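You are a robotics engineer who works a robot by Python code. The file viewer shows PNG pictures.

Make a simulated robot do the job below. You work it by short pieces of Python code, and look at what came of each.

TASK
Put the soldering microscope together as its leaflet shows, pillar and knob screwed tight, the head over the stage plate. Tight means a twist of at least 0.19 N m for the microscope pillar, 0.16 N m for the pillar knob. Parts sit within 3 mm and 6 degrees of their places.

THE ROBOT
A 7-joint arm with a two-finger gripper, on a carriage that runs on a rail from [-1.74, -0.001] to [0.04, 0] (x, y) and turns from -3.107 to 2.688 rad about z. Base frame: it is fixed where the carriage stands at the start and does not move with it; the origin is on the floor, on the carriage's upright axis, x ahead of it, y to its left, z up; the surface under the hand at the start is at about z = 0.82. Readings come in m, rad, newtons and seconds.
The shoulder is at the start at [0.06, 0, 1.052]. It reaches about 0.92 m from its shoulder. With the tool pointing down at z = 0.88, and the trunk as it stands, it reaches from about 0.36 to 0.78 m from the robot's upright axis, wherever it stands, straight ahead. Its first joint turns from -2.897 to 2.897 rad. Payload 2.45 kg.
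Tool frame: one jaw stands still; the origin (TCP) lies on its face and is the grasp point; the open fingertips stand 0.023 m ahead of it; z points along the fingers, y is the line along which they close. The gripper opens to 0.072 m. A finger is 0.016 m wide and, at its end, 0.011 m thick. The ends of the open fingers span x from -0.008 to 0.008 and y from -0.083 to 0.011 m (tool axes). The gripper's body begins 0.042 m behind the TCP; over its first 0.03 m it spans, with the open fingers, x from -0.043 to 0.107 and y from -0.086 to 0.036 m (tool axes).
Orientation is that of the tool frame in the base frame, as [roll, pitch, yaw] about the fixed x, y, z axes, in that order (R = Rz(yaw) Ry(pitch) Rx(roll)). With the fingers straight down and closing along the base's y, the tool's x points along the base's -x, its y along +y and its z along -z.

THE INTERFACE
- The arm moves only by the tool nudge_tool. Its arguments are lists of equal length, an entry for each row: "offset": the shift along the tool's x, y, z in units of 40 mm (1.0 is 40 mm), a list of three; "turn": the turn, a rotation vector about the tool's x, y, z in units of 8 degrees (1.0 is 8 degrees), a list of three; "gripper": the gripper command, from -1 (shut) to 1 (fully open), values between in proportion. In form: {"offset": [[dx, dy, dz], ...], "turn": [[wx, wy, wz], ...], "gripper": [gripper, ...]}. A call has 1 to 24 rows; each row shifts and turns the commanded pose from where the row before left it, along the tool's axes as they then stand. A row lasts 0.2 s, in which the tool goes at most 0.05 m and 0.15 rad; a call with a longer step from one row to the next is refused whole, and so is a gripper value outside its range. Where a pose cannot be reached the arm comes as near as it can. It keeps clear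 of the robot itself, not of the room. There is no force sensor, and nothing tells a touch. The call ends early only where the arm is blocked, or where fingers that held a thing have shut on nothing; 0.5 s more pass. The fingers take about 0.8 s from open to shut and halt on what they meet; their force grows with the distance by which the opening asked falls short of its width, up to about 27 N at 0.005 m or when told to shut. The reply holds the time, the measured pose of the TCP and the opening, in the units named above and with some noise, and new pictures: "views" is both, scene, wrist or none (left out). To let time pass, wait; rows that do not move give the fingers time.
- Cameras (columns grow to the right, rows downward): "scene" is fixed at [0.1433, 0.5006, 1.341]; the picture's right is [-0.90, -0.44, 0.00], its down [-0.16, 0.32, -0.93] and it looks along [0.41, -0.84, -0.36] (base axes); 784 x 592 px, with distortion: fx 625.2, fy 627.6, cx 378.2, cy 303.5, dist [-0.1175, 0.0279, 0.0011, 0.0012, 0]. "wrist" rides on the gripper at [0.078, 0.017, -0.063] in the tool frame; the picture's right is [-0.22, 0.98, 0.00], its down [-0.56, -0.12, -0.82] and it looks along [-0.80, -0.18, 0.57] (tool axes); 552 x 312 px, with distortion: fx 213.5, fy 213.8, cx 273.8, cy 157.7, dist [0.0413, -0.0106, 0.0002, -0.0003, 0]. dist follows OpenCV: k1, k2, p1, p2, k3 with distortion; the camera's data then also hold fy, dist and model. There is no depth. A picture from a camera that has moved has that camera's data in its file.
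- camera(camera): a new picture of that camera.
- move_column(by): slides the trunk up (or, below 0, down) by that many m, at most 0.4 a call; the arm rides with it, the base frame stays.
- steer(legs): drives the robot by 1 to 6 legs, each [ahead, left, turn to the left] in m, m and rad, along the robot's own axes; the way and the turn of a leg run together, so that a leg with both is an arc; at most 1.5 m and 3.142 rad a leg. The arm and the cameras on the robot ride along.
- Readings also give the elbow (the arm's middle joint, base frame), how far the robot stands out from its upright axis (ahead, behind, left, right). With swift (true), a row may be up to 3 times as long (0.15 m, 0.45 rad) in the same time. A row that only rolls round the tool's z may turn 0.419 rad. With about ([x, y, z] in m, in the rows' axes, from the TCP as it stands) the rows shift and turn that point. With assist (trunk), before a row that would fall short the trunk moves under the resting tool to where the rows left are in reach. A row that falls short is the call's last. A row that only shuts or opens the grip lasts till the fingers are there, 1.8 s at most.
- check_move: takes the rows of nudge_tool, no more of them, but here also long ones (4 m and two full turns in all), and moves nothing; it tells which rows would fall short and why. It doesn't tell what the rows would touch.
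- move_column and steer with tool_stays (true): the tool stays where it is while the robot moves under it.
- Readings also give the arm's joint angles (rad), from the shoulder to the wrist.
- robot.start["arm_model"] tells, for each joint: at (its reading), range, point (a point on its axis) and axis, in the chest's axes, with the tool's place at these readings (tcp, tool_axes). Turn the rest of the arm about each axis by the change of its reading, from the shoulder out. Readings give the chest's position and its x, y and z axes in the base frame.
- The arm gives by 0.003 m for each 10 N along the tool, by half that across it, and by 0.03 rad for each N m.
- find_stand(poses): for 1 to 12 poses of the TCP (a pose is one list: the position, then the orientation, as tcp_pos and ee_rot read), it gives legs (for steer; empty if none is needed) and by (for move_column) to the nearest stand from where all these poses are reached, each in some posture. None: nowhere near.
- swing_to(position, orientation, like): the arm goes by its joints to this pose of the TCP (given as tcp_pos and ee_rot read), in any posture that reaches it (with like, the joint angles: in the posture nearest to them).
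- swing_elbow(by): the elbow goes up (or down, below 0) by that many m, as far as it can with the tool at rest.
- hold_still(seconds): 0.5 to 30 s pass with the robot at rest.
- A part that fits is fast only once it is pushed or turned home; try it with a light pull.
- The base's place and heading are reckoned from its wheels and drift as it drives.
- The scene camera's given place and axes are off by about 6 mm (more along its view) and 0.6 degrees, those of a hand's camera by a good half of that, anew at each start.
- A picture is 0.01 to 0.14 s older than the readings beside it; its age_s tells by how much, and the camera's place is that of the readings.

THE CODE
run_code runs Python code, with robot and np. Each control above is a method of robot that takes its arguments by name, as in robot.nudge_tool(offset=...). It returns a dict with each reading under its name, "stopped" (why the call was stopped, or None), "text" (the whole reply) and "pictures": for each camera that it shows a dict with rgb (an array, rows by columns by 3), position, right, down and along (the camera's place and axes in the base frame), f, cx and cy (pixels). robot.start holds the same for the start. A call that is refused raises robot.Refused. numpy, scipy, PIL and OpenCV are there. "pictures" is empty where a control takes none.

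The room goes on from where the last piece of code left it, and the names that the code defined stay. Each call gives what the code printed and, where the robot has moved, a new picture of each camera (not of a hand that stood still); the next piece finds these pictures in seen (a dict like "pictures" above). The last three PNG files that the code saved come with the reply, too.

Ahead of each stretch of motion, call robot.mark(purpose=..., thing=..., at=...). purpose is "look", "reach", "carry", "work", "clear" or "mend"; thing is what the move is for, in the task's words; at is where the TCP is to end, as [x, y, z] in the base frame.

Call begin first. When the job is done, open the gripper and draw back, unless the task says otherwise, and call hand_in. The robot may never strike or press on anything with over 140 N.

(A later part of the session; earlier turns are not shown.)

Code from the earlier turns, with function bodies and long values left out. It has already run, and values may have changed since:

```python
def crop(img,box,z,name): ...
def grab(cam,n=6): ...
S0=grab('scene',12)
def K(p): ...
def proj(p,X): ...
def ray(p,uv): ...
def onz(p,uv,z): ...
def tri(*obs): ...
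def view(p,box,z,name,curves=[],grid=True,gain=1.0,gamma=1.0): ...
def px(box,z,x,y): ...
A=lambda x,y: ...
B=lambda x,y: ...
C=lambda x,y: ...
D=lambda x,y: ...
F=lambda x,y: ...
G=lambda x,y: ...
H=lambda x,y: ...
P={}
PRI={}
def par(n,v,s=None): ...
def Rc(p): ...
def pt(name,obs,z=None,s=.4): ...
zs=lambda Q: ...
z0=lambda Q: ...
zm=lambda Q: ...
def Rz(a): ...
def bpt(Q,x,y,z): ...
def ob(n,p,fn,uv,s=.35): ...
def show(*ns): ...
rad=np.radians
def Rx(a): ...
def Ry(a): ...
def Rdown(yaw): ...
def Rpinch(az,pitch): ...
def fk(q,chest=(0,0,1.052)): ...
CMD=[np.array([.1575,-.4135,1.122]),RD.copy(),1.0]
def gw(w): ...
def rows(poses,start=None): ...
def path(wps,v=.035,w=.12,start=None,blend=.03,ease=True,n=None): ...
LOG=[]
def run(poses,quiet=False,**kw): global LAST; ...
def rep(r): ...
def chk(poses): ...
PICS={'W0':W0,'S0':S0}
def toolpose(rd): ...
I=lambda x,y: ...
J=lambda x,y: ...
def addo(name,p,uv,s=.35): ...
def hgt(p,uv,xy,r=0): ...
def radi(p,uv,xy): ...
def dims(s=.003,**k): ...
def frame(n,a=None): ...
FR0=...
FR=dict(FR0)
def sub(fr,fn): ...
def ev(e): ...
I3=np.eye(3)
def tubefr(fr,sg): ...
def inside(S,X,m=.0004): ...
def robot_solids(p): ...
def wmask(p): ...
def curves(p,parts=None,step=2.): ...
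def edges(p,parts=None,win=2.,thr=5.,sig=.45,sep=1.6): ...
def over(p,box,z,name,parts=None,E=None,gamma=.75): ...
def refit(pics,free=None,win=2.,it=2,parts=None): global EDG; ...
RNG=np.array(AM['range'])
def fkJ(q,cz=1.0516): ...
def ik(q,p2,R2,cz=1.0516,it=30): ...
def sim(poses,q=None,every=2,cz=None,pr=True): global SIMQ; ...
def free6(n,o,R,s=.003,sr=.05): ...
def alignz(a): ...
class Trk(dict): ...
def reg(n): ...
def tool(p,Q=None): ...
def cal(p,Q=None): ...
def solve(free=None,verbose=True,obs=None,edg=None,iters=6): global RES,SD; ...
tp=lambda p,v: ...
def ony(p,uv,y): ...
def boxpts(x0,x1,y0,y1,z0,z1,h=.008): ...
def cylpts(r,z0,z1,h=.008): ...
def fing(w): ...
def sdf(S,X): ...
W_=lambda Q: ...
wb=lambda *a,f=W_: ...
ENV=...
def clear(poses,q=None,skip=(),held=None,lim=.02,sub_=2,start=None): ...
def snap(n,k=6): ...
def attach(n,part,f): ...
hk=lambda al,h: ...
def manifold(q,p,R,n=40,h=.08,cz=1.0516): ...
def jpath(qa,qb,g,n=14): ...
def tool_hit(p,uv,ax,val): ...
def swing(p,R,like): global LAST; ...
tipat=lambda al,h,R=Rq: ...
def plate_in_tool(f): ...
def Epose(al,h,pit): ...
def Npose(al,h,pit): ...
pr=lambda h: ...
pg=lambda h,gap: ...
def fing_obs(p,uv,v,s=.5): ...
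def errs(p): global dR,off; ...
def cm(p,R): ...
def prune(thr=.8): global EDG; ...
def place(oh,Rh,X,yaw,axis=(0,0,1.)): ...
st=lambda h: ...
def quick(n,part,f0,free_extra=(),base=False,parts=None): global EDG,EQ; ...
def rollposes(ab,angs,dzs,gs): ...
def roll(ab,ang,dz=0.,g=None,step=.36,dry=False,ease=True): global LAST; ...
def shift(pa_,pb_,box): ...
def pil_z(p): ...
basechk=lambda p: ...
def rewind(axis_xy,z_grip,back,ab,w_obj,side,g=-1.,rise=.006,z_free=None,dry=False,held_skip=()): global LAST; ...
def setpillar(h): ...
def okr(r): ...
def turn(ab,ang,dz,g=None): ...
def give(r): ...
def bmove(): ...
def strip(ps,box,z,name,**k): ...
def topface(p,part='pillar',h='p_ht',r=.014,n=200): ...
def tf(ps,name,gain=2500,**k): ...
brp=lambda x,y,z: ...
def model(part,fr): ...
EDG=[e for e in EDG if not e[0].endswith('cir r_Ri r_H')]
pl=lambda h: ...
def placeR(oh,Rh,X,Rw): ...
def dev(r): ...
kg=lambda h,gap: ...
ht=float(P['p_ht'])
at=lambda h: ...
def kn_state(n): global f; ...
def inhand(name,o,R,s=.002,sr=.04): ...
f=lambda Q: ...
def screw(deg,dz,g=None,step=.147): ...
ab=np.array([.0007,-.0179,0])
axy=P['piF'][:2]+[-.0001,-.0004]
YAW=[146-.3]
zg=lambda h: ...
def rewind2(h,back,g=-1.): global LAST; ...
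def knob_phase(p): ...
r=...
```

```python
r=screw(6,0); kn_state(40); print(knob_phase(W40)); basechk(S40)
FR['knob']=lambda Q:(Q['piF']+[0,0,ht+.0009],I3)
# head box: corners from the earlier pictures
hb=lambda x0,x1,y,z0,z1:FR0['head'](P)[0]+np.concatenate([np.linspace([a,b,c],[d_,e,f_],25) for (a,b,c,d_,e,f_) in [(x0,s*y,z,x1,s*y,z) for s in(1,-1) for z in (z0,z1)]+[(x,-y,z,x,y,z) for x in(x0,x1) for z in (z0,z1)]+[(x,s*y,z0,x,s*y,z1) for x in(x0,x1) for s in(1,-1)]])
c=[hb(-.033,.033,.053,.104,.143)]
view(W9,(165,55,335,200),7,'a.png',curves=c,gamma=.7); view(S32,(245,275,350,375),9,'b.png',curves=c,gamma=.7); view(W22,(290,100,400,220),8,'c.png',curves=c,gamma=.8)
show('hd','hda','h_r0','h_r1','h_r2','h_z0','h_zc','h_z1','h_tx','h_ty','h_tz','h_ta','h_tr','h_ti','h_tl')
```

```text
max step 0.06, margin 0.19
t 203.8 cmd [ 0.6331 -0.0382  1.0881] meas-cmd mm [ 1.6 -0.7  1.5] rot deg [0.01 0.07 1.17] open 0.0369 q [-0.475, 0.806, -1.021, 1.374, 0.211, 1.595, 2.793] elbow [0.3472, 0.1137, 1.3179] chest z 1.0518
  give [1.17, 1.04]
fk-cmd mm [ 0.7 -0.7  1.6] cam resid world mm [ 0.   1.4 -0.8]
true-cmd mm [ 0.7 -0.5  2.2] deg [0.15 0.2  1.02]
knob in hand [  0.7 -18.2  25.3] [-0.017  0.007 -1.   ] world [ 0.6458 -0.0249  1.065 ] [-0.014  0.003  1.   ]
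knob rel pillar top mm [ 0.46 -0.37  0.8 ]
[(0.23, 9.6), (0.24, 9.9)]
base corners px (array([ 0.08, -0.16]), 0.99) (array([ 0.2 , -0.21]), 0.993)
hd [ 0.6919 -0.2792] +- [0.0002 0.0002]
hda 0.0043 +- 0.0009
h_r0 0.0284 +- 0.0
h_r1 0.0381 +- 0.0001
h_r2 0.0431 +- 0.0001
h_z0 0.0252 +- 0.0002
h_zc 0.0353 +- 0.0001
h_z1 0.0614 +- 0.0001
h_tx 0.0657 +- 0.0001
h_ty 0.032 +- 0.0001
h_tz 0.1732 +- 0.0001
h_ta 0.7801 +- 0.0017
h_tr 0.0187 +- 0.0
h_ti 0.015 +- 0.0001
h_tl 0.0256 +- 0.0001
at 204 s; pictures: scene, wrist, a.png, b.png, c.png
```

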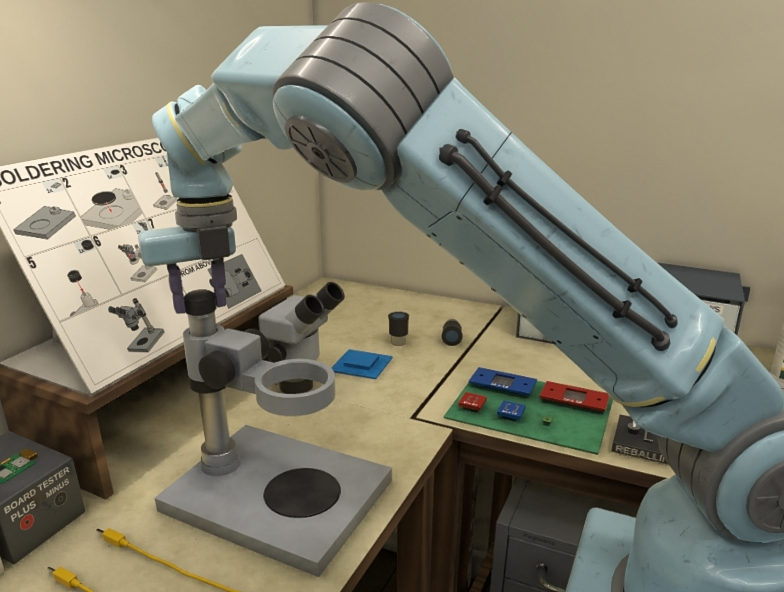

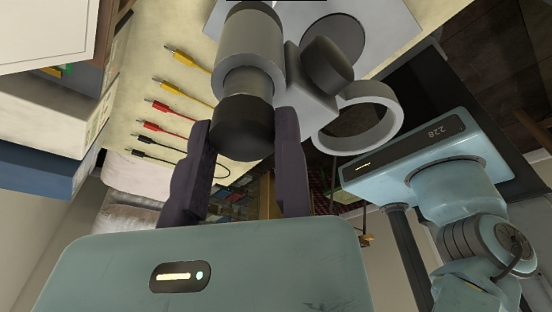

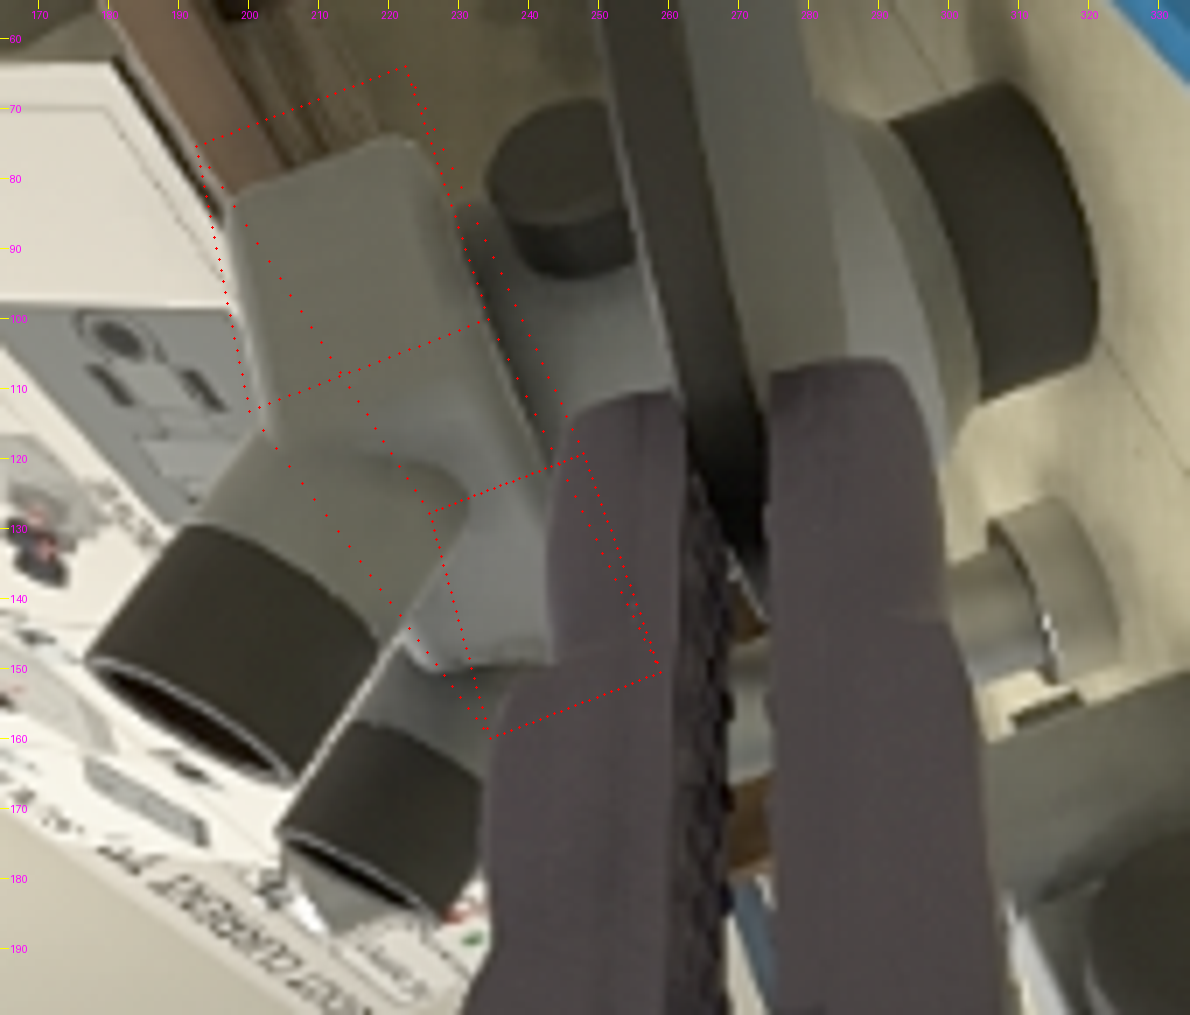

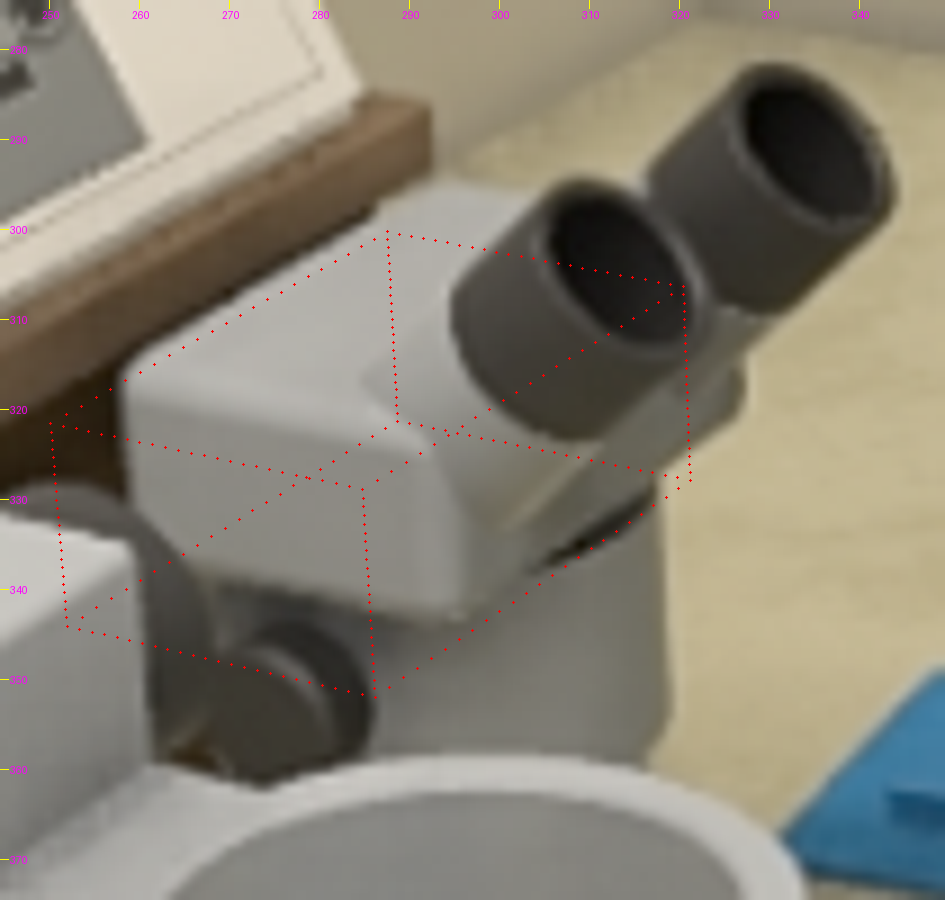

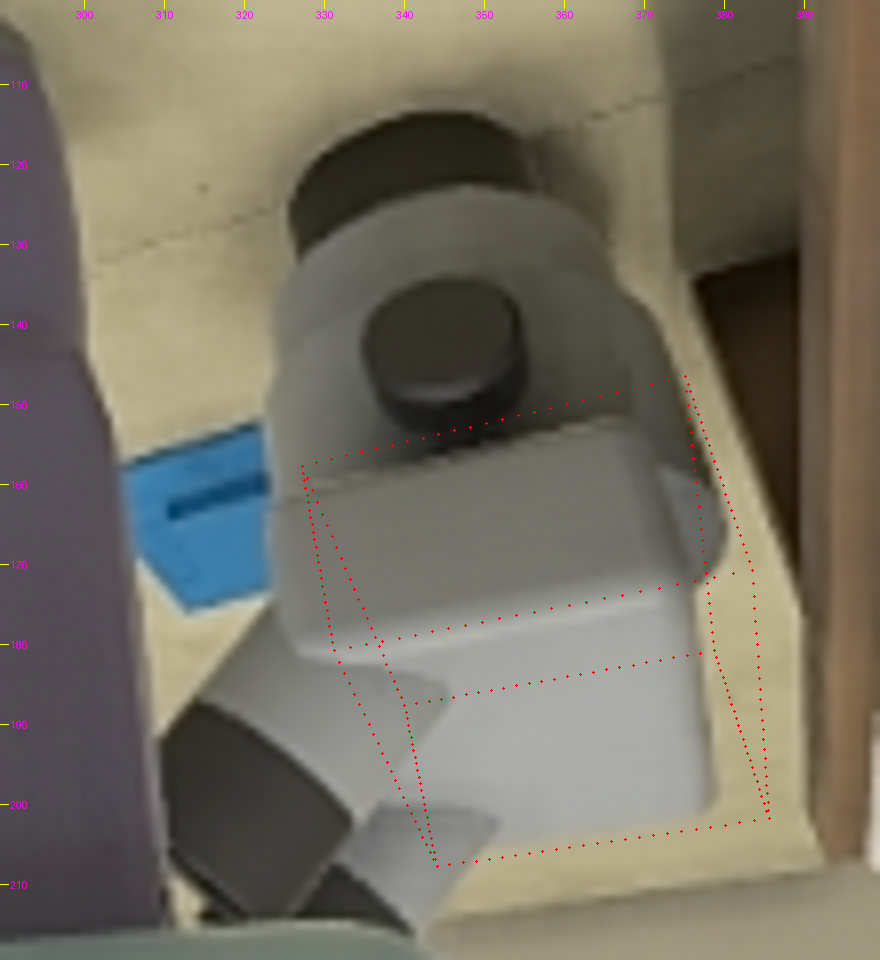

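```python
_model7=model
dims(x_0=-.042,x_1=.026,x_y=.049,x_z0=.108,x_z1=.146,x_r=.005)
def model(part,fr):
    C,S=_model7(part,fr)
    if part=='head':
        S=[s for s in S if s[0]!='b']; B_=lambda *a:S.append(('b',fr,[ev(x) for x in a]))
        B_('x_0','x_1','-x_y+x_r','x_y-x_r','x_z0+x_r','x_z1-x_r'); B_('x_0+x_r','x_1-x_r','-x_y','x_y','x_z0+x_r','x_z1-x_r'); B_('x_0+x_r','x_1-x_r','-x_y+x_r','x_y-x_r','x_z0','x_z1')
        X=['x_0+x_r','x_1-x_r'];Y=['-x_y+x_r','x_y-x_r'];Z=['x_z0+x_r','x_z1-x_r']
        def ec(o,R,rng,nm):
            o=[ev(x) for x in o]; f=sub(fr,lambda Q:([x(Q) for x in o],R)); a=[ev('x_r'),ev(rng[0]),ev(rng[1])]; C.append(('s',f,a,'head box'+nm)); S.append(('c',f,a+[ev(0)]))
        for i in (0,1):
            for j in (0,1):
                ec((X[i],Y[j],0),I3,Z,f'z{i}{j}'); ec((X[i],0,Z[j]),Rx(np.pi/2),Y,f'y{i}{j}'); ec((0,Y[i],Z[j]),Ry(np.pi/2),X,f'x{i}{j}')
    return C,S
P['h_z2']=np.array(.108); PRI['h_z2']=(np.array(.108),.003)
hp=[W1,W2,W7,W8,W9,W17,W22,W26,W30,W31,S32,S14]; bx=['x_0','x_1','x_y','x_z0','x_z1','x_r']
for win in (3,2,1.5):
    E=[e for p in hp for e in edges(p,['head'],win) if 'box' in e[0]]; solve(bx,obs=[],edg=E)
show(*bx); print('depth',P['x_1']-P['x_0'])
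over(W9,(165,55,335,200),7,'a.png',['head'],E); over(W22,(290,100,400,220),8,'c.png',['head'],E); over(W31,(0,110,170,240),7,'b.png',['head'],E)
print('leaflet corners',tri((cal(S0),(284.3,284.3)),(cal(W30),px((20,0),3.6,324,623)),(cal(W9),px((150,0),6,186,380))),tri((cal(S0),(92,394)),(cal(W30),px((20,0),3.6,1198,507))))
```

```text
rms 1.00 n 650 it 5
rms 0.75 n 658 it 5
rms 0.70 n 595 it 3
x_0 -0.0409 +- 0.0001
x_1 0.0305 +- 0.0001
x_y 0.0528 +- 0.0001
x_z0 0.1069 +- 0.0001
x_z1 0.1474 +- 0.0001
x_r 0.0084 +- 0.0002
depth 0.07143151970107041
leaflet corners (array([ 0.7469, -0.345 ,  0.9749]), [array([0.5, 0.4]), array([0.5, 0.3]), array([-0.5, -0. ])]) (array([0.7449, 0.0756, 0.9751]), [array([-0.5, -0.6]), array([-0.2, -0.6])])
at 204 s; pictures: a.png, c.png, b.png
```

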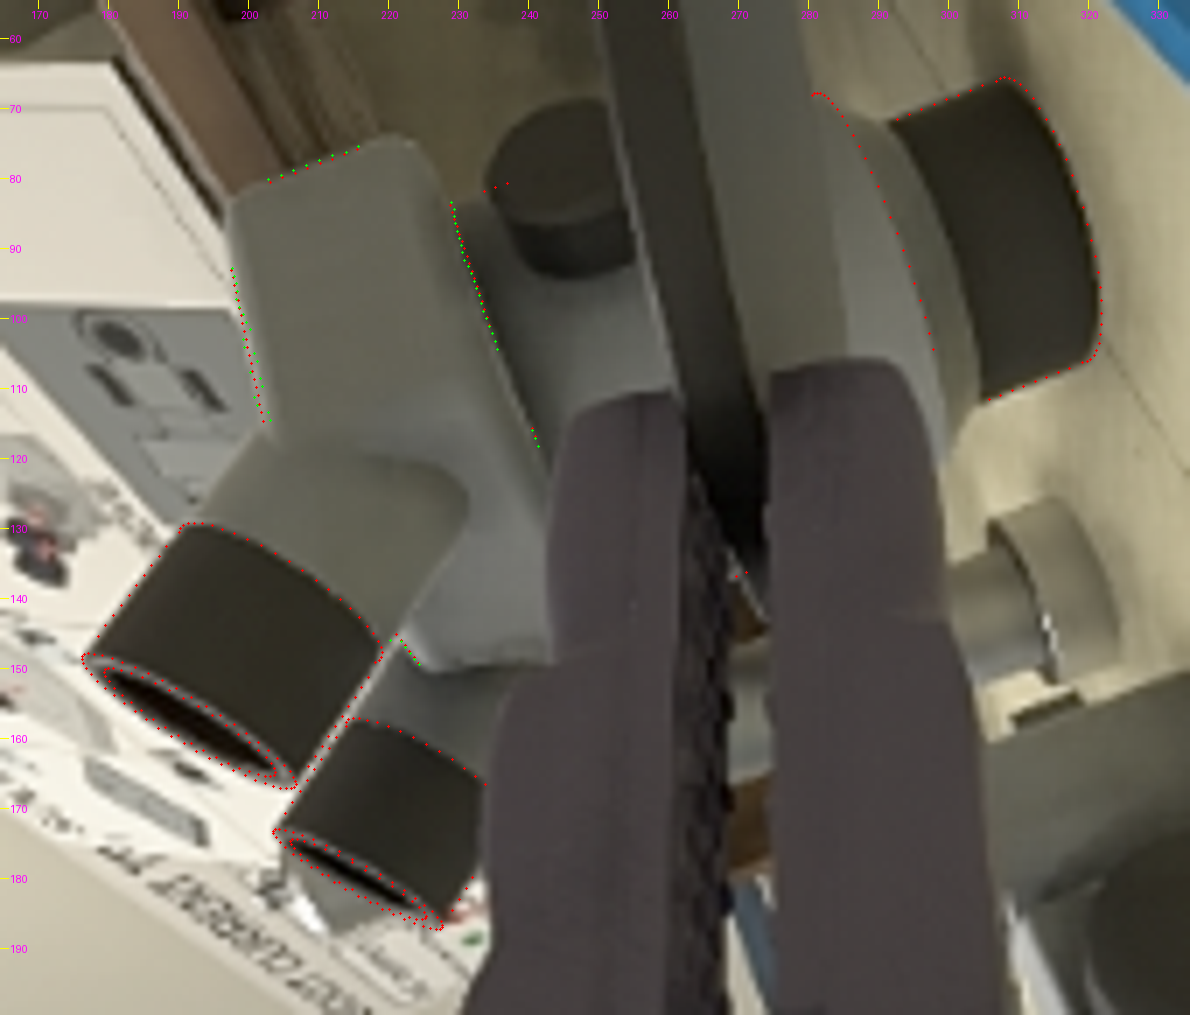

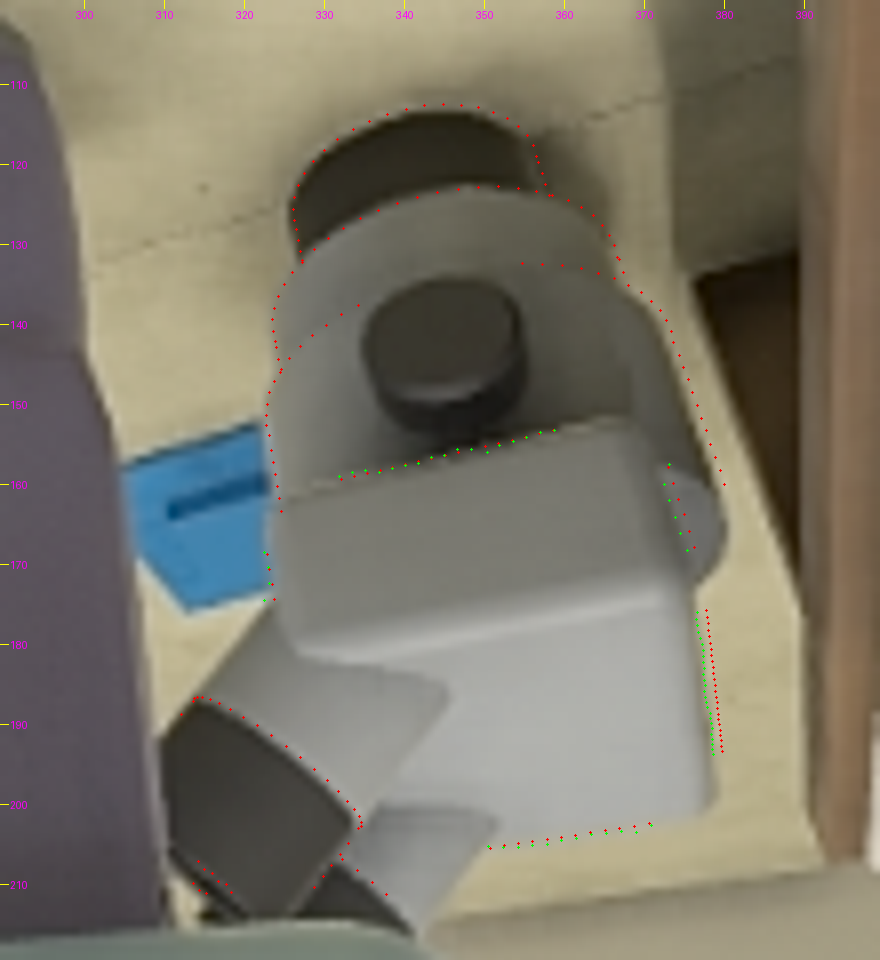

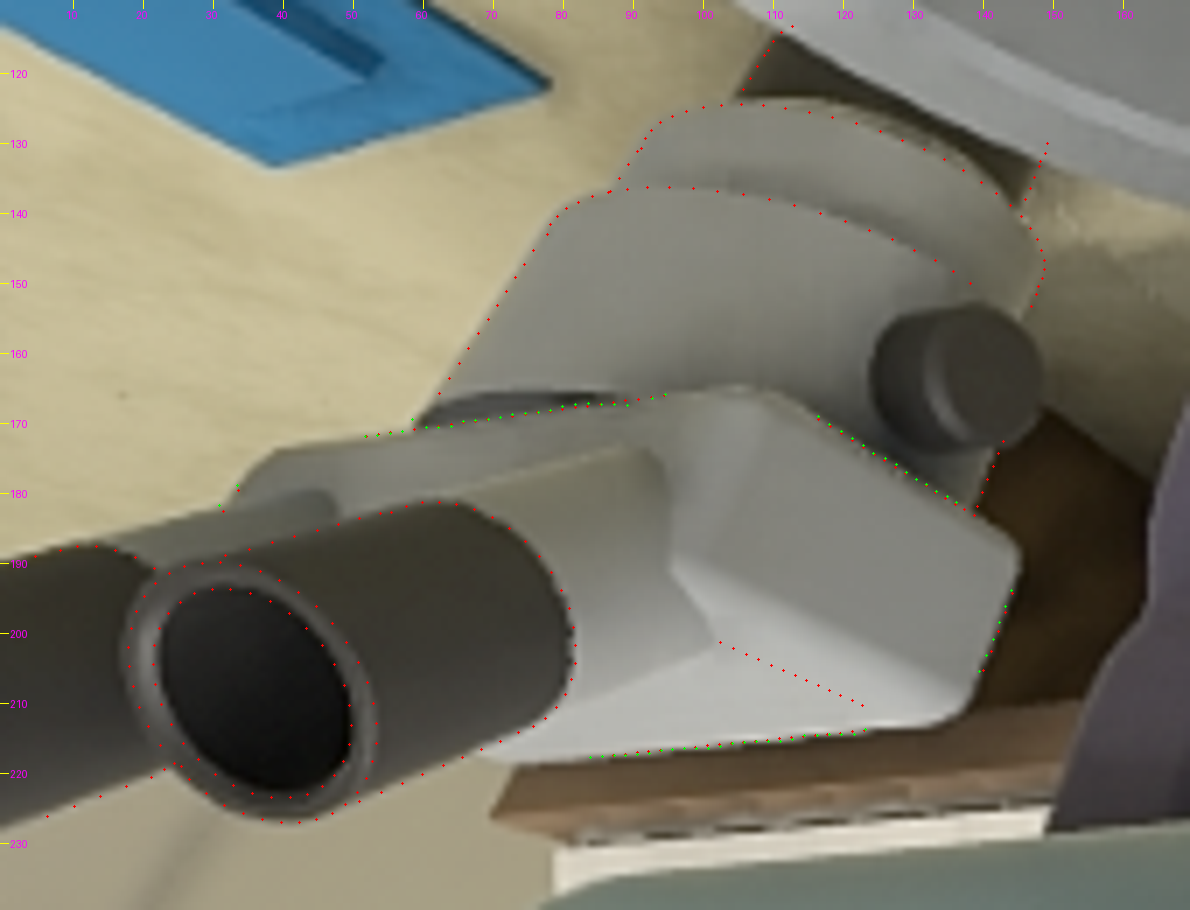

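```python
dims(x_0=-.040,x_1=.030,x_y=.052,x_z0=.107,x_z1=.147,x_r=.006)
ENV['leaflet']=[wb(0,.01,-.347,.078,0,.32,f=lambda Q:(np.array([.7455,0,.975]),Ry(rad(29))))]
hdp=lambda x,y,z:FR0['head'](P)[0]+FR0['head'](P)[1]@np.array([x,y,z])
off=np.array([.0003,0,.002]); dR=I3
Rg=Rdown(-90+np.degrees(float(P['hda']))); p0,R0=CMD[0].copy(),CMD[1].copy()
pa=[(p0,R0,gw(.055))]
pb=path([(p0+R0@[0,.007,-.008],),(p0+R0@[0,.007,-.035],),([.69,-.2,1.11],Rdown(-110),1.),cm(hdp(.0305,0,.245),Rg)],start=pa[0],v=.035,w=.14,blend=.02)
pc_=path([cm(hdp(.0305,0,.183),Rg)],start=pb[-1],v=.02)
sim(pa+pb+pc_,every=5); clear(pb+pc_,start=pa[0],sub_=2,lim=.03)
```

```text
0 [-0.48  0.81 -1.03  1.38  0.22  1.59  2.81] step 0.02 elbow [0.35 0.11 1.32]  
5 [-0.31  0.76 -0.87  1.25  0.06  1.66  2.36] step 0.13 elbow [0.35 0.06 1.33]  
10 [-0.08  0.79 -0.64  1.08 -0.07  1.68  1.7 ] step 0.14 elbow [0.37 0.   1.32]  
15 [ 0.13  0.87 -0.44  0.84 -0.22  1.79  1.  ] step 0.14 elbow [ 0.39 -0.06  1.29]  
20 [ 0.39  1.27 -0.07  0.1  -0.69  2.19  0.4 ] step 0.11 elbow [ 0.43 -0.15  1.13]  ERR
24 [ 0.42  1.2   0.1   0.42 -0.67  1.83  0.61] step 0.05 elbow [ 0.42 -0.16  1.16]  
max step 0.50, margin 0.06
clear: fing-knob 3mm@0, fing-head 5mm@23, fing-shelf 6mm@23, fing-pillar 11mm@0, fing-leaflet 13mm@23, body-leaflet 22mm@23, cam-leaflet 28mm@23
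at 204 s; pictures: none, as the robot has not moved
```

```python
Rg=Rdown(90+np.degrees(float(P['hda'])))
pm=p0+R0@[0,.007,-.03]; pa=[(p0,R0,gw(.055)),(p0+R0@[0,.007,-.008],R0,gw(.055)),(pm,R0,gw(.055))]
pa+=[(pm,R0@Rz(-rad(23.5)*k),gw(.055)) for k in range(1,11)]
pb=path([([.648,-.22,1.11],Rdown(78),1.),cm(hdp(-.0405,0,.245),Rg),cm(hdp(-.0405,0,.225),Rg)],start=pa[-1],v=.033,w=.14,blend=.02)
pc_=path([cm(hdp(-.0405,0,.181),Rg)],start=pb[-1],v=.018)
sim(pa+pb+pc_,every=5); clear(pa[1:]+pb+pc_,start=pa[0],sub_=2,lim=.03); print(len(pa),len(pb),len(pc_))
_rows=rows
def rows(poses,start=None):
    rr=_rows(poses,start)
    for i in range(len(poses)):
        rr['offset'][i]=[0 if abs(x)<1e-8 else x for x in rr['offset'][i]]; rr['turn'][i]=[0 if abs(x)<1e-8 else x for x in rr['turn'][i]]
    return rr
```

```text
0 [-0.48  0.81 -1.03  1.38  0.22  1.59  2.81] step 0.02 elbow [0.35 0.11 1.32]  
5 [-0.31  0.65 -0.67  1.34 -0.04  1.53  1.79] step 0.34 elbow [0.32 0.06 1.36]  
10 [-0.01  0.57 -0.14  1.34 -0.34  1.46  0.01] step 0.37 elbow [ 0.31 -0.    1.37]  
15 [ 0.24  0.61  0.12  1.29 -0.5   1.48 -1.15] step 0.17 elbow [ 0.32 -0.06  1.36]  
20 [ 0.46  0.73  0.24  1.08 -0.64  1.6  -2.01] step 0.18 elbow [ 0.33 -0.12  1.33]  
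25 [ 0.57  0.88  0.29  1.03 -0.67  1.49 -2.32] step 0.02 elbow [ 0.35 -0.17  1.28]  
28 [ 0.58  0.91  0.29  1.09 -0.64  1.39 -2.27] step 0.02 elbow [ 0.35 -0.18  1.27]  
max step 0.37, margin 0.19
clear: fing-knob 3mm@0, fing-shelf 4mm@27, fing-head 5mm@27, fing-pillar 9mm@0, fing-leaflet 11mm@27
13 12 4
at 204 s; pictures: none, as the robot has not moved
```

```python
robot.mark(purpose='reach',thing='microscope head',at=hdp(-.0405,0,.147).tolist())
full=pa+path([([.648,-.22,1.11],Rdown(78),1.),cm(hdp(-.0405,0,.245),Rg),cm(hdp(-.0405,0,.225),Rg)],start=pa[-1],v=.038,w=.148,blend=.02); print(len(full))
r=run(full); e,a=dev(r)
if np.abs(e).max()<3: r=run(path([cm(hdp(-.0405,0,.181),Rg)],v=.018)); dev(r)
snap(41,10); refit([W41],win=2.5,it=1,parts=['head','base','bracket','pillar','knob']); errs(W41); show(*bx,'hd','hda')
over(W41,(60,0,420,230),4,'a.png',E=EDG); over(S41,(235,215,365,345),9,'b.png',['head'])
```

```text
24
t 209.5 cmd [ 0.6511 -0.2794  1.0434] meas-cmd mm [ 2.9 -0.1  4. ] rot deg [-0.17  0.09  0.66] open 0.0699 q [0.559, 0.88, 0.272, 0.998, -0.672, 1.534, -2.356] elbow [0.3486, -0.1698, 1.2851] chest z 1.0519
  dev mm [ 2.2 -0.2  1.4] deg [-0.22  0.11  0.66]
t 210.7 cmd [ 0.6511 -0.2794  0.9994] meas-cmd mm [ 2.5 -0.1  4. ] rot deg [-0.23  0.09  0.54] open 0.0699 q [0.567, 0.915, 0.278, 1.068, -0.641, 1.405, -2.288] elbow [0.3548, -0.1764, 1.272] chest z 1.0518
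  dev mm [2.2 0.1 1.3] deg [-0.21  0.07  0.53]
fk-cmd mm [2.5 0.2 2.6] cam resid world mm [0.5 0.3 1.1]
rms 0.52 n 16609 it 5
true-cmd mm [ 2.2 -0.   3.2] deg [-0.17  0.08  0.61]
x_0 -0.04 +- 0.003
x_1 0.0292 +- 0.0002
x_y 0.0525 +- 0.0001
x_z0 0.107 +- 0.003
x_z1 0.1471 +- 0.0002
x_r 0.0056 +- 0.0003
hd [ 0.6919 -0.2792] +- [0.0001 0.0002]
hda 0.005 +- 0.0007
at 211 s; pictures: scene, wrist, a.png, b.png
```

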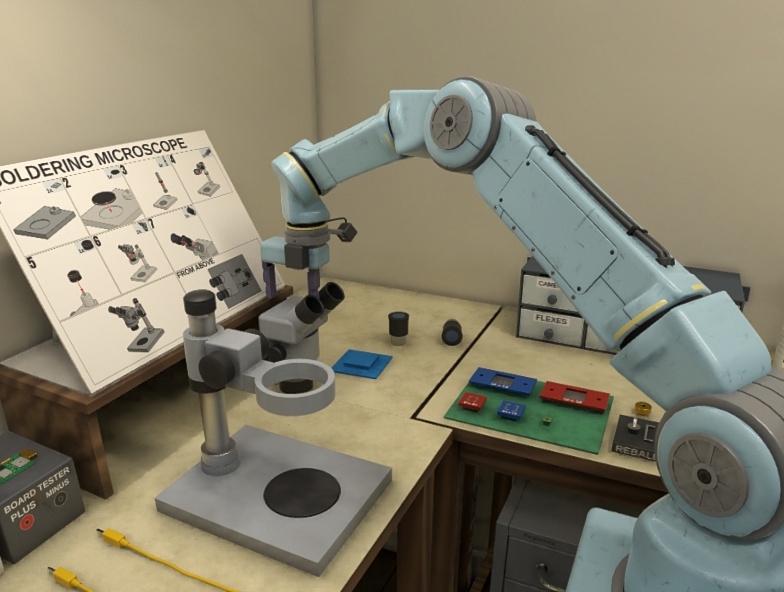

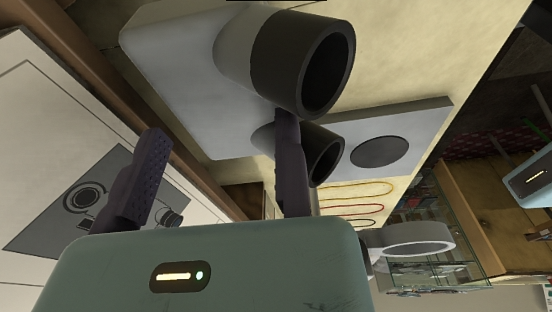

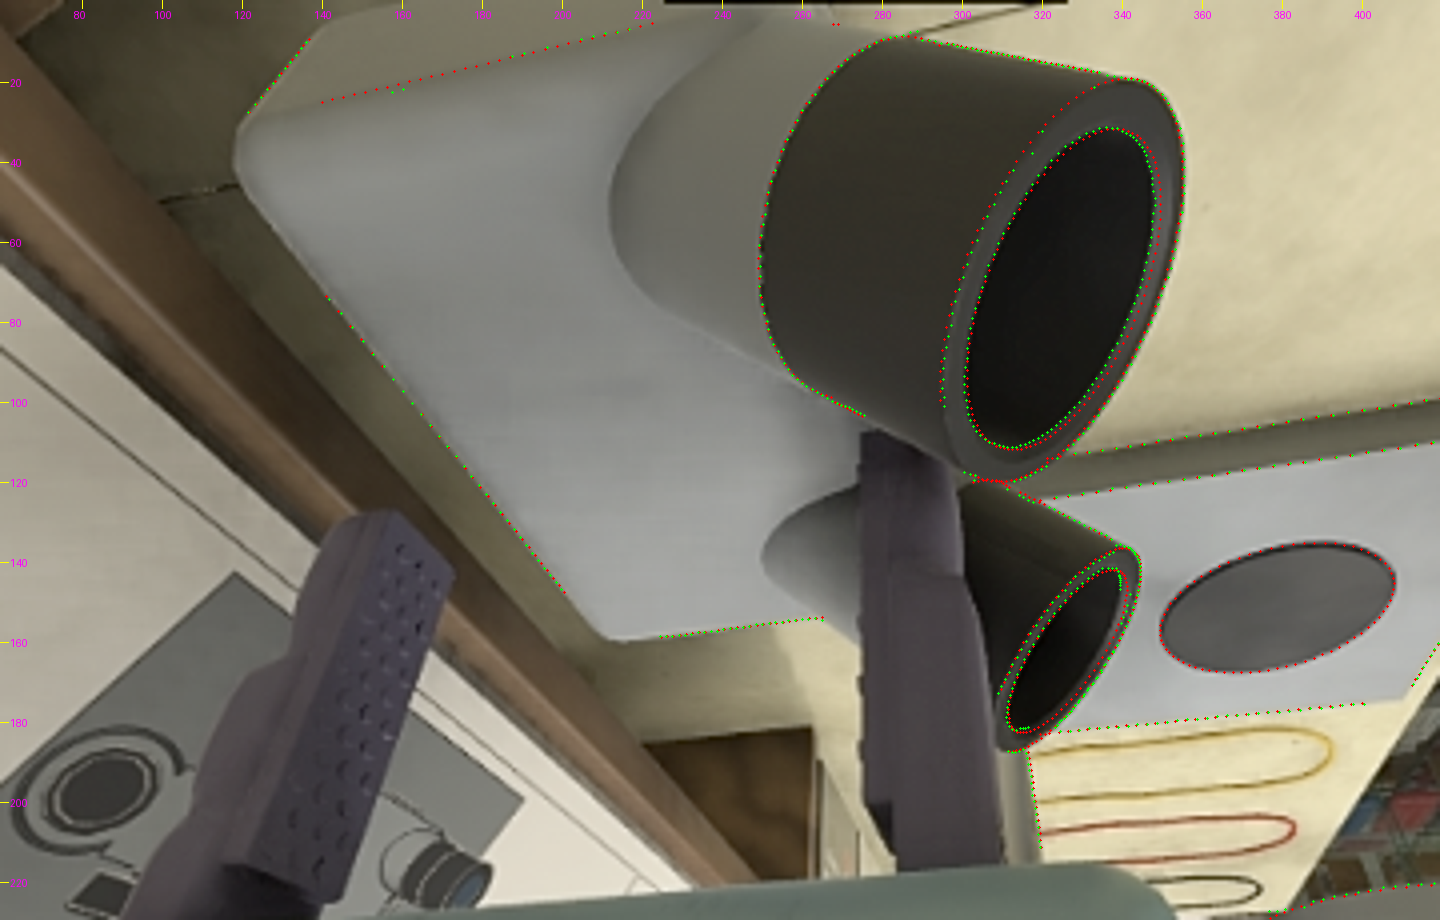

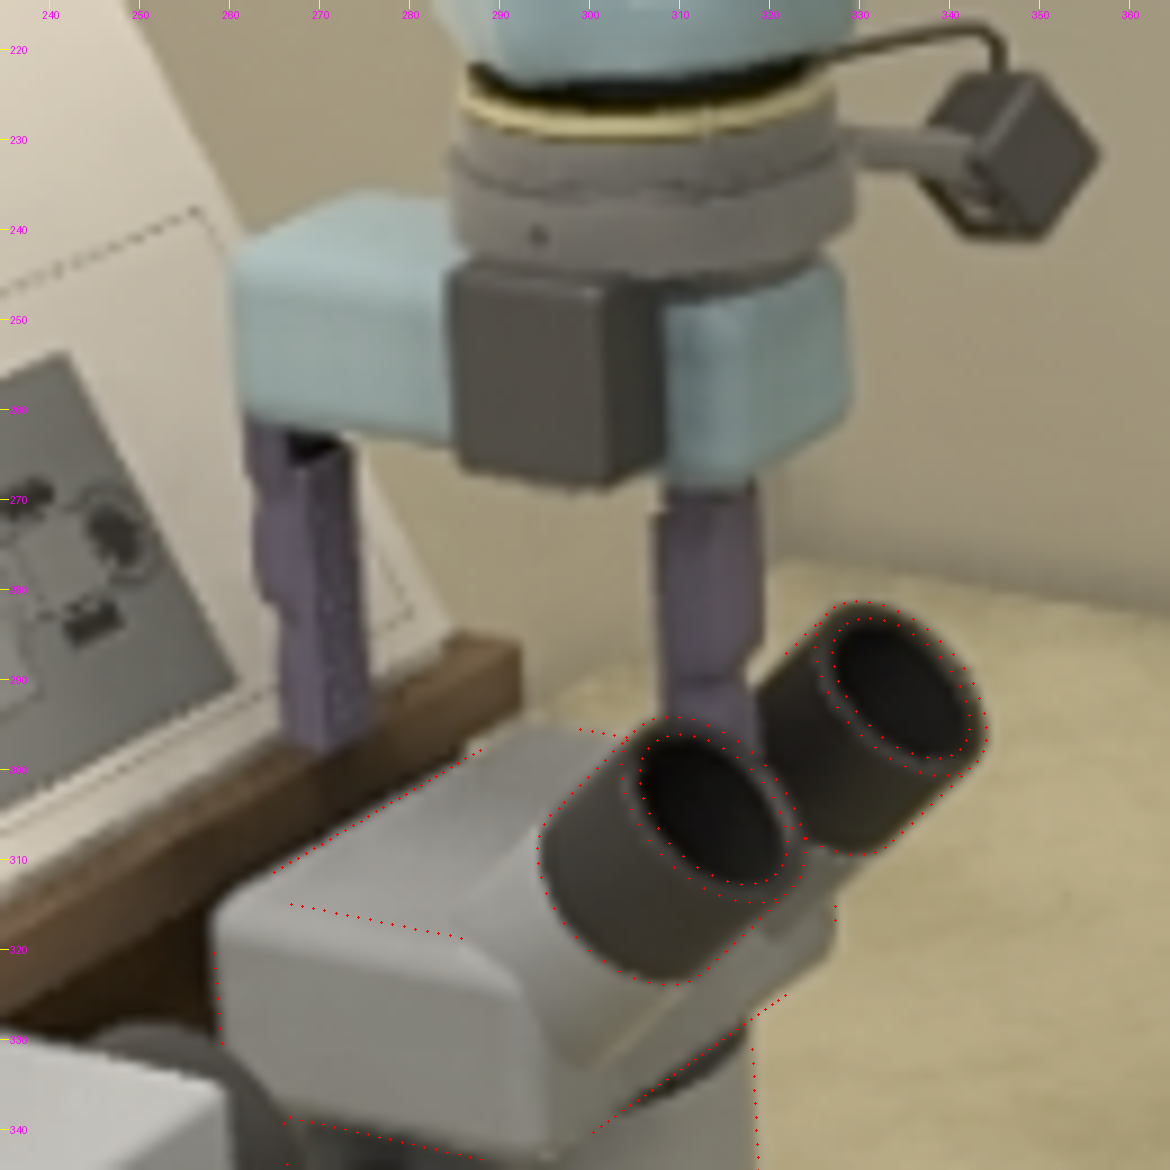

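```python
_curves=curves
def curves(p,parts=None,step=2.):
    out=[]
    for c in _curves(p,parts,step):
        if 'head box' in c[0]:
            o,R=p['fr']['head'](P); Y=(c[1](c[2])(P)-o)@R; lo=np.array([P['x_0'],-P['x_y'],P['x_z0']])+P['x_r']; hi=np.array([P['x_1'],P['x_y'],P['x_z1']])-P['x_r']
            if np.median(np.linalg.norm(Y-np.clip(Y,lo,hi),axis=1))<P['x_r']-1e-6: continue
        out.append(c)
    return out
EDG=[e for e in EDG if 'box' not in e[0]]
old=[W1,W2,W3,W7,W8,W9,W13,W30,W41,S32,S14]; new=[W17,W22,W26,W31]
for win in (2,1.5):
    EDG=[e for e in EDG if 'box' not in e[0] and not any(e[1] is p for p in new)]
    EDG+=[e for p in old for e in edges(p,['head'],win) if 'box' in e[0]]+[e for p in new for e in edges(p,['head','base','plate','e2'],win)]
    solve(); prune()
show(*bx,'hd','hda','T41'); print('depth',P['x_1']-P['x_0']); errs(W41)
for e in EDG:
    if 'box' in e[0]:
        c=cal(e[1]); X=e[2](P); r_=((proj(c,X)-e[3])*e[4]).sum(1); ctr=proj(c,hdp(-.005,0,.127))[0]; sg=np.sign(((e[3]-ctr)*e[4]).sum(1)); print(e[1]['cam'],e[1]['n'],e[0][8:],len(r_),'model outside by %.2f mm'%(np.median(r_*sg)*np.linalg.norm(X[0]-c['position'])/c['f']*1000),end=' | ')
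t,R=tool(W41); o,Rh0=FR0['head'](P); print('\ntcp in head',Rh0.T@(t-o))
print([tool_hit(W41,px((60,0),4,*u),0,x) for u,x in [((397,511),.008),((454,572),-.008),((338,900),-.008),((861,440),.008),((862,780),.008)]])
over(W22,(290,100,400,220),8,'c.png',['head'],EDG)
```

```text
rms 0.53 n 17989 it 5
rms 0.51 n 17840 it 5
x_0 -0.0402 +- 0.0002
x_1 0.03 +- 0.0002
x_y 0.0527 +- 0.0001
x_z0 0.1075 +- 0.0002
x_z1 0.1474 +- 0.0002
x_r 0.0071 +- 0.0005
hd [ 0.6918 -0.2792] +- [0.0001 0.0001]
hda 0.0031 +- 0.0006
T41 [-0.0002 -0.0001 -0.0002  0.0009  0.0001  0.001 ] +- [0.0001 0.0001 0.0001 0.0005 0.0005 0.0004]
depth 0.07019351702000579
true-cmd mm [ 2.3 -0.1  3.1] deg [-0.16  0.08  0.59]
w 1 y00 3 model outside by -0.53 mm | w 1 x00 13 model outside by -0.31 mm | w 1 z10 5 model outside by -0.86 mm | w 1 y11 3 model outside by -0.22 mm | w 2 z01 4 model outside by -0.27 mm | w 2 y01 5 model outside by -0.20 mm | w 2 x01 19 model outside by 0.34 mm | w 2 z10 9 model outside by -0.24 mm | w 3 y00 6 model outside by 0.06 mm | w 3 z01 6 model outside by 0.09 mm | w 7 y01 9 model outside by 0.36 mm | w 7 x01 20 model outside by 0.75 mm | w 7 z10 9 model outside by -0.62 mm | w 8 y01 9 model outside by -0.26 mm | w 8 x01 21 model outside by 0.31 mm | w 8 z10 10 model outside by -0.35 mm | w 9 y01 6 model outside by -0.06 mm | w 9 x01 21 model outside by -0.14 mm | w 9 z10 9 model outside by -0.39 mm | w 13 x11 15 model outside by 0.05 mm | w 30 x01 9 model outside by -0.54 mm | w 30 z11 5 model outside by 0.44 mm | w 30 y11 22 model outside by -0.01 mm | w 41 z10 10 model outside by 0.02 mm | w 41 y11 30 model outside by 0.17 mm | w 41 x11 26 model outside by -0.15 mm | s 32 z00 2 model outside by -0.21 mm | s 32 y00 27 model outside by -0.06 mm | s 32 x01 3 model outside by -0.21 mm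 | s 32 x10 16 model outside by 0.41 mm | s 32 z11 7 model outside by 0.16 mm | s 32 y11 27 model outside by -0.20 mm | s 14 z00 2 model outside by -0.21 mm | s 14 y00 27 model outside by 0.14 mm | s 14 x01 3 model outside by -0.21 mm | s 14 x10 16 model outside by 0.11 mm | s 14 z11 7 model outside by -0.04 mm | s 14 y11 27 model outside by -0.20 mm | w 17 y00 7 model outside by 0.42 mm | w 22 z01 5 model outside by 0.05 mm | w 22 x01 12 model outside by 0.02 mm | w 22 x10 17 model outside by -0.27 mm | w 22 z11 6 model outside by -0.06 mm | w 22 y11 26 model outside by 0.07 mm | w 26 y11 21 model outside by 0.11 mm | w 31 z00 2 model outside by -0.53 mm | w 31 y00 26 model outside by 0.17 mm | w 31 x10 15 model outside by -0.31 mm | w 31 z11 6 model outside by 0.33 mm | w 31 y11 25 model outside by -0.42 mm | 
tcp in head [-0.0384 -0.0001  0.1821]
[array([ 0.008 , -0.0694,  0.0222]), array([-0.008 , -0.071 ,  0.0235]), array([-0.008 , -0.0713, -0.0306]), array([0.008 , 0.0013, 0.0213]), array([ 0.008 ,  0.0011, -0.0288])]
at 211 s; pictures: c.png
```

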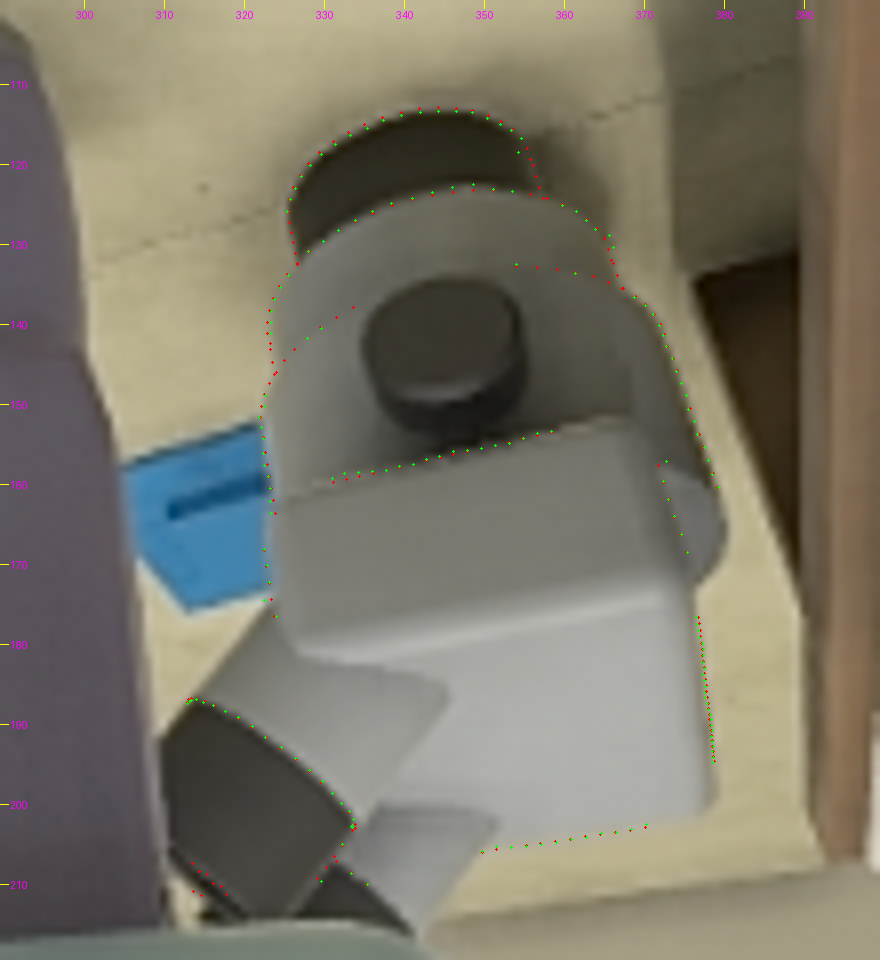

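```python
Rg=Rdown(90+np.degrees(float(P['hda'])))
def tipH(x,z,tilt): R=Ry(-rad(tilt))@Rg; return cm(hdp(x,0,z)-R@[0,.0004,.023],R)
print([ (tipH(-.04,.141,6.5)[1]@[0,-.072,0]).round(4)])
pa=[(*tipH(-.041,.157,2),gw(.065)),(*tipH(-.042,.154,4.5),gw(.065)),(*tipH(-.0425,.150,6.5),1.),(*tipH(-.0425,.145,6.5),1.),(*tipH(-.042,.142,6.5),1.),(*tipH(-.0402,.142,6.5),1.)]
clear(pa); r=run(pa); dev(r); snap(42)
par('hd2',P['hd'].copy(),.002); par('hda2',float(P['hda']),.01); FR['head']=frame('hd2','hda2')
def qfit(n,free,wparts=None,sparts=None):
    global EQ
    s,w=PICS['S%s'%n],PICS['W%s'%n]
    for win in (3,2,1.5):
        EQ=edges(w,wparts,win)+(edges(s,sparts,min(win,2)) if sparts else []); solve(['T%s'%n]+free,False,obs=[],edg=EQ)
    errs(w)
for p in (S42,W42): p['fr']=dict(FR)
qfit(42,['hd2','hda2'],None,['head']); t,R=tool(W42); o,Rh0=FR['head'](P); w_=LAST['opening']; print('head moved',P['hd2']-P['hd'],'fixed tip',Rh0.T@(t+R@[0,.0004,.023]-o),'moving tip',Rh0.T@(t+R@[0,.0004-w_,.023]-o))
over(W42,(60,0,420,230),4,'a.png',E=EQ)
```

```text
[array([ 0.0715, -0.0005,  0.0083])]
clear: fing-head 1mm@4, fing-shelf 6mm@5, fing-leaflet 14mm@5, body-head 17mm@5
t 212.1 cmd [ 0.6471 -0.2793  0.9821] meas-cmd mm [2.1 0.1 3.8] rot deg [-0.02 -0.16  0.34] open 0.0721 q [0.625, 0.874, 0.323, 1.225, -0.55, 1.141, -2.182] elbow [0.3399, -0.1872, 1.288] chest z 1.0518
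  dev mm [-0.2 -0.1  0.4] deg [ 0.09 -0.22 -0.22]
fk-cmd mm [ 2.1 -0.4  3.3] cam resid world mm [ 0.   2.1 -0.2]
true-cmd mm [2.2 0.2 3.4] deg [ 0.   -0.09  0.35]
head moved [-0.0001  0.0001] fixed tip [-0.0402  0.0002  0.1423] moving tip [ 0.0314 -0.0002  0.1507]
at 212 s; pictures: scene, wrist, a.png
```

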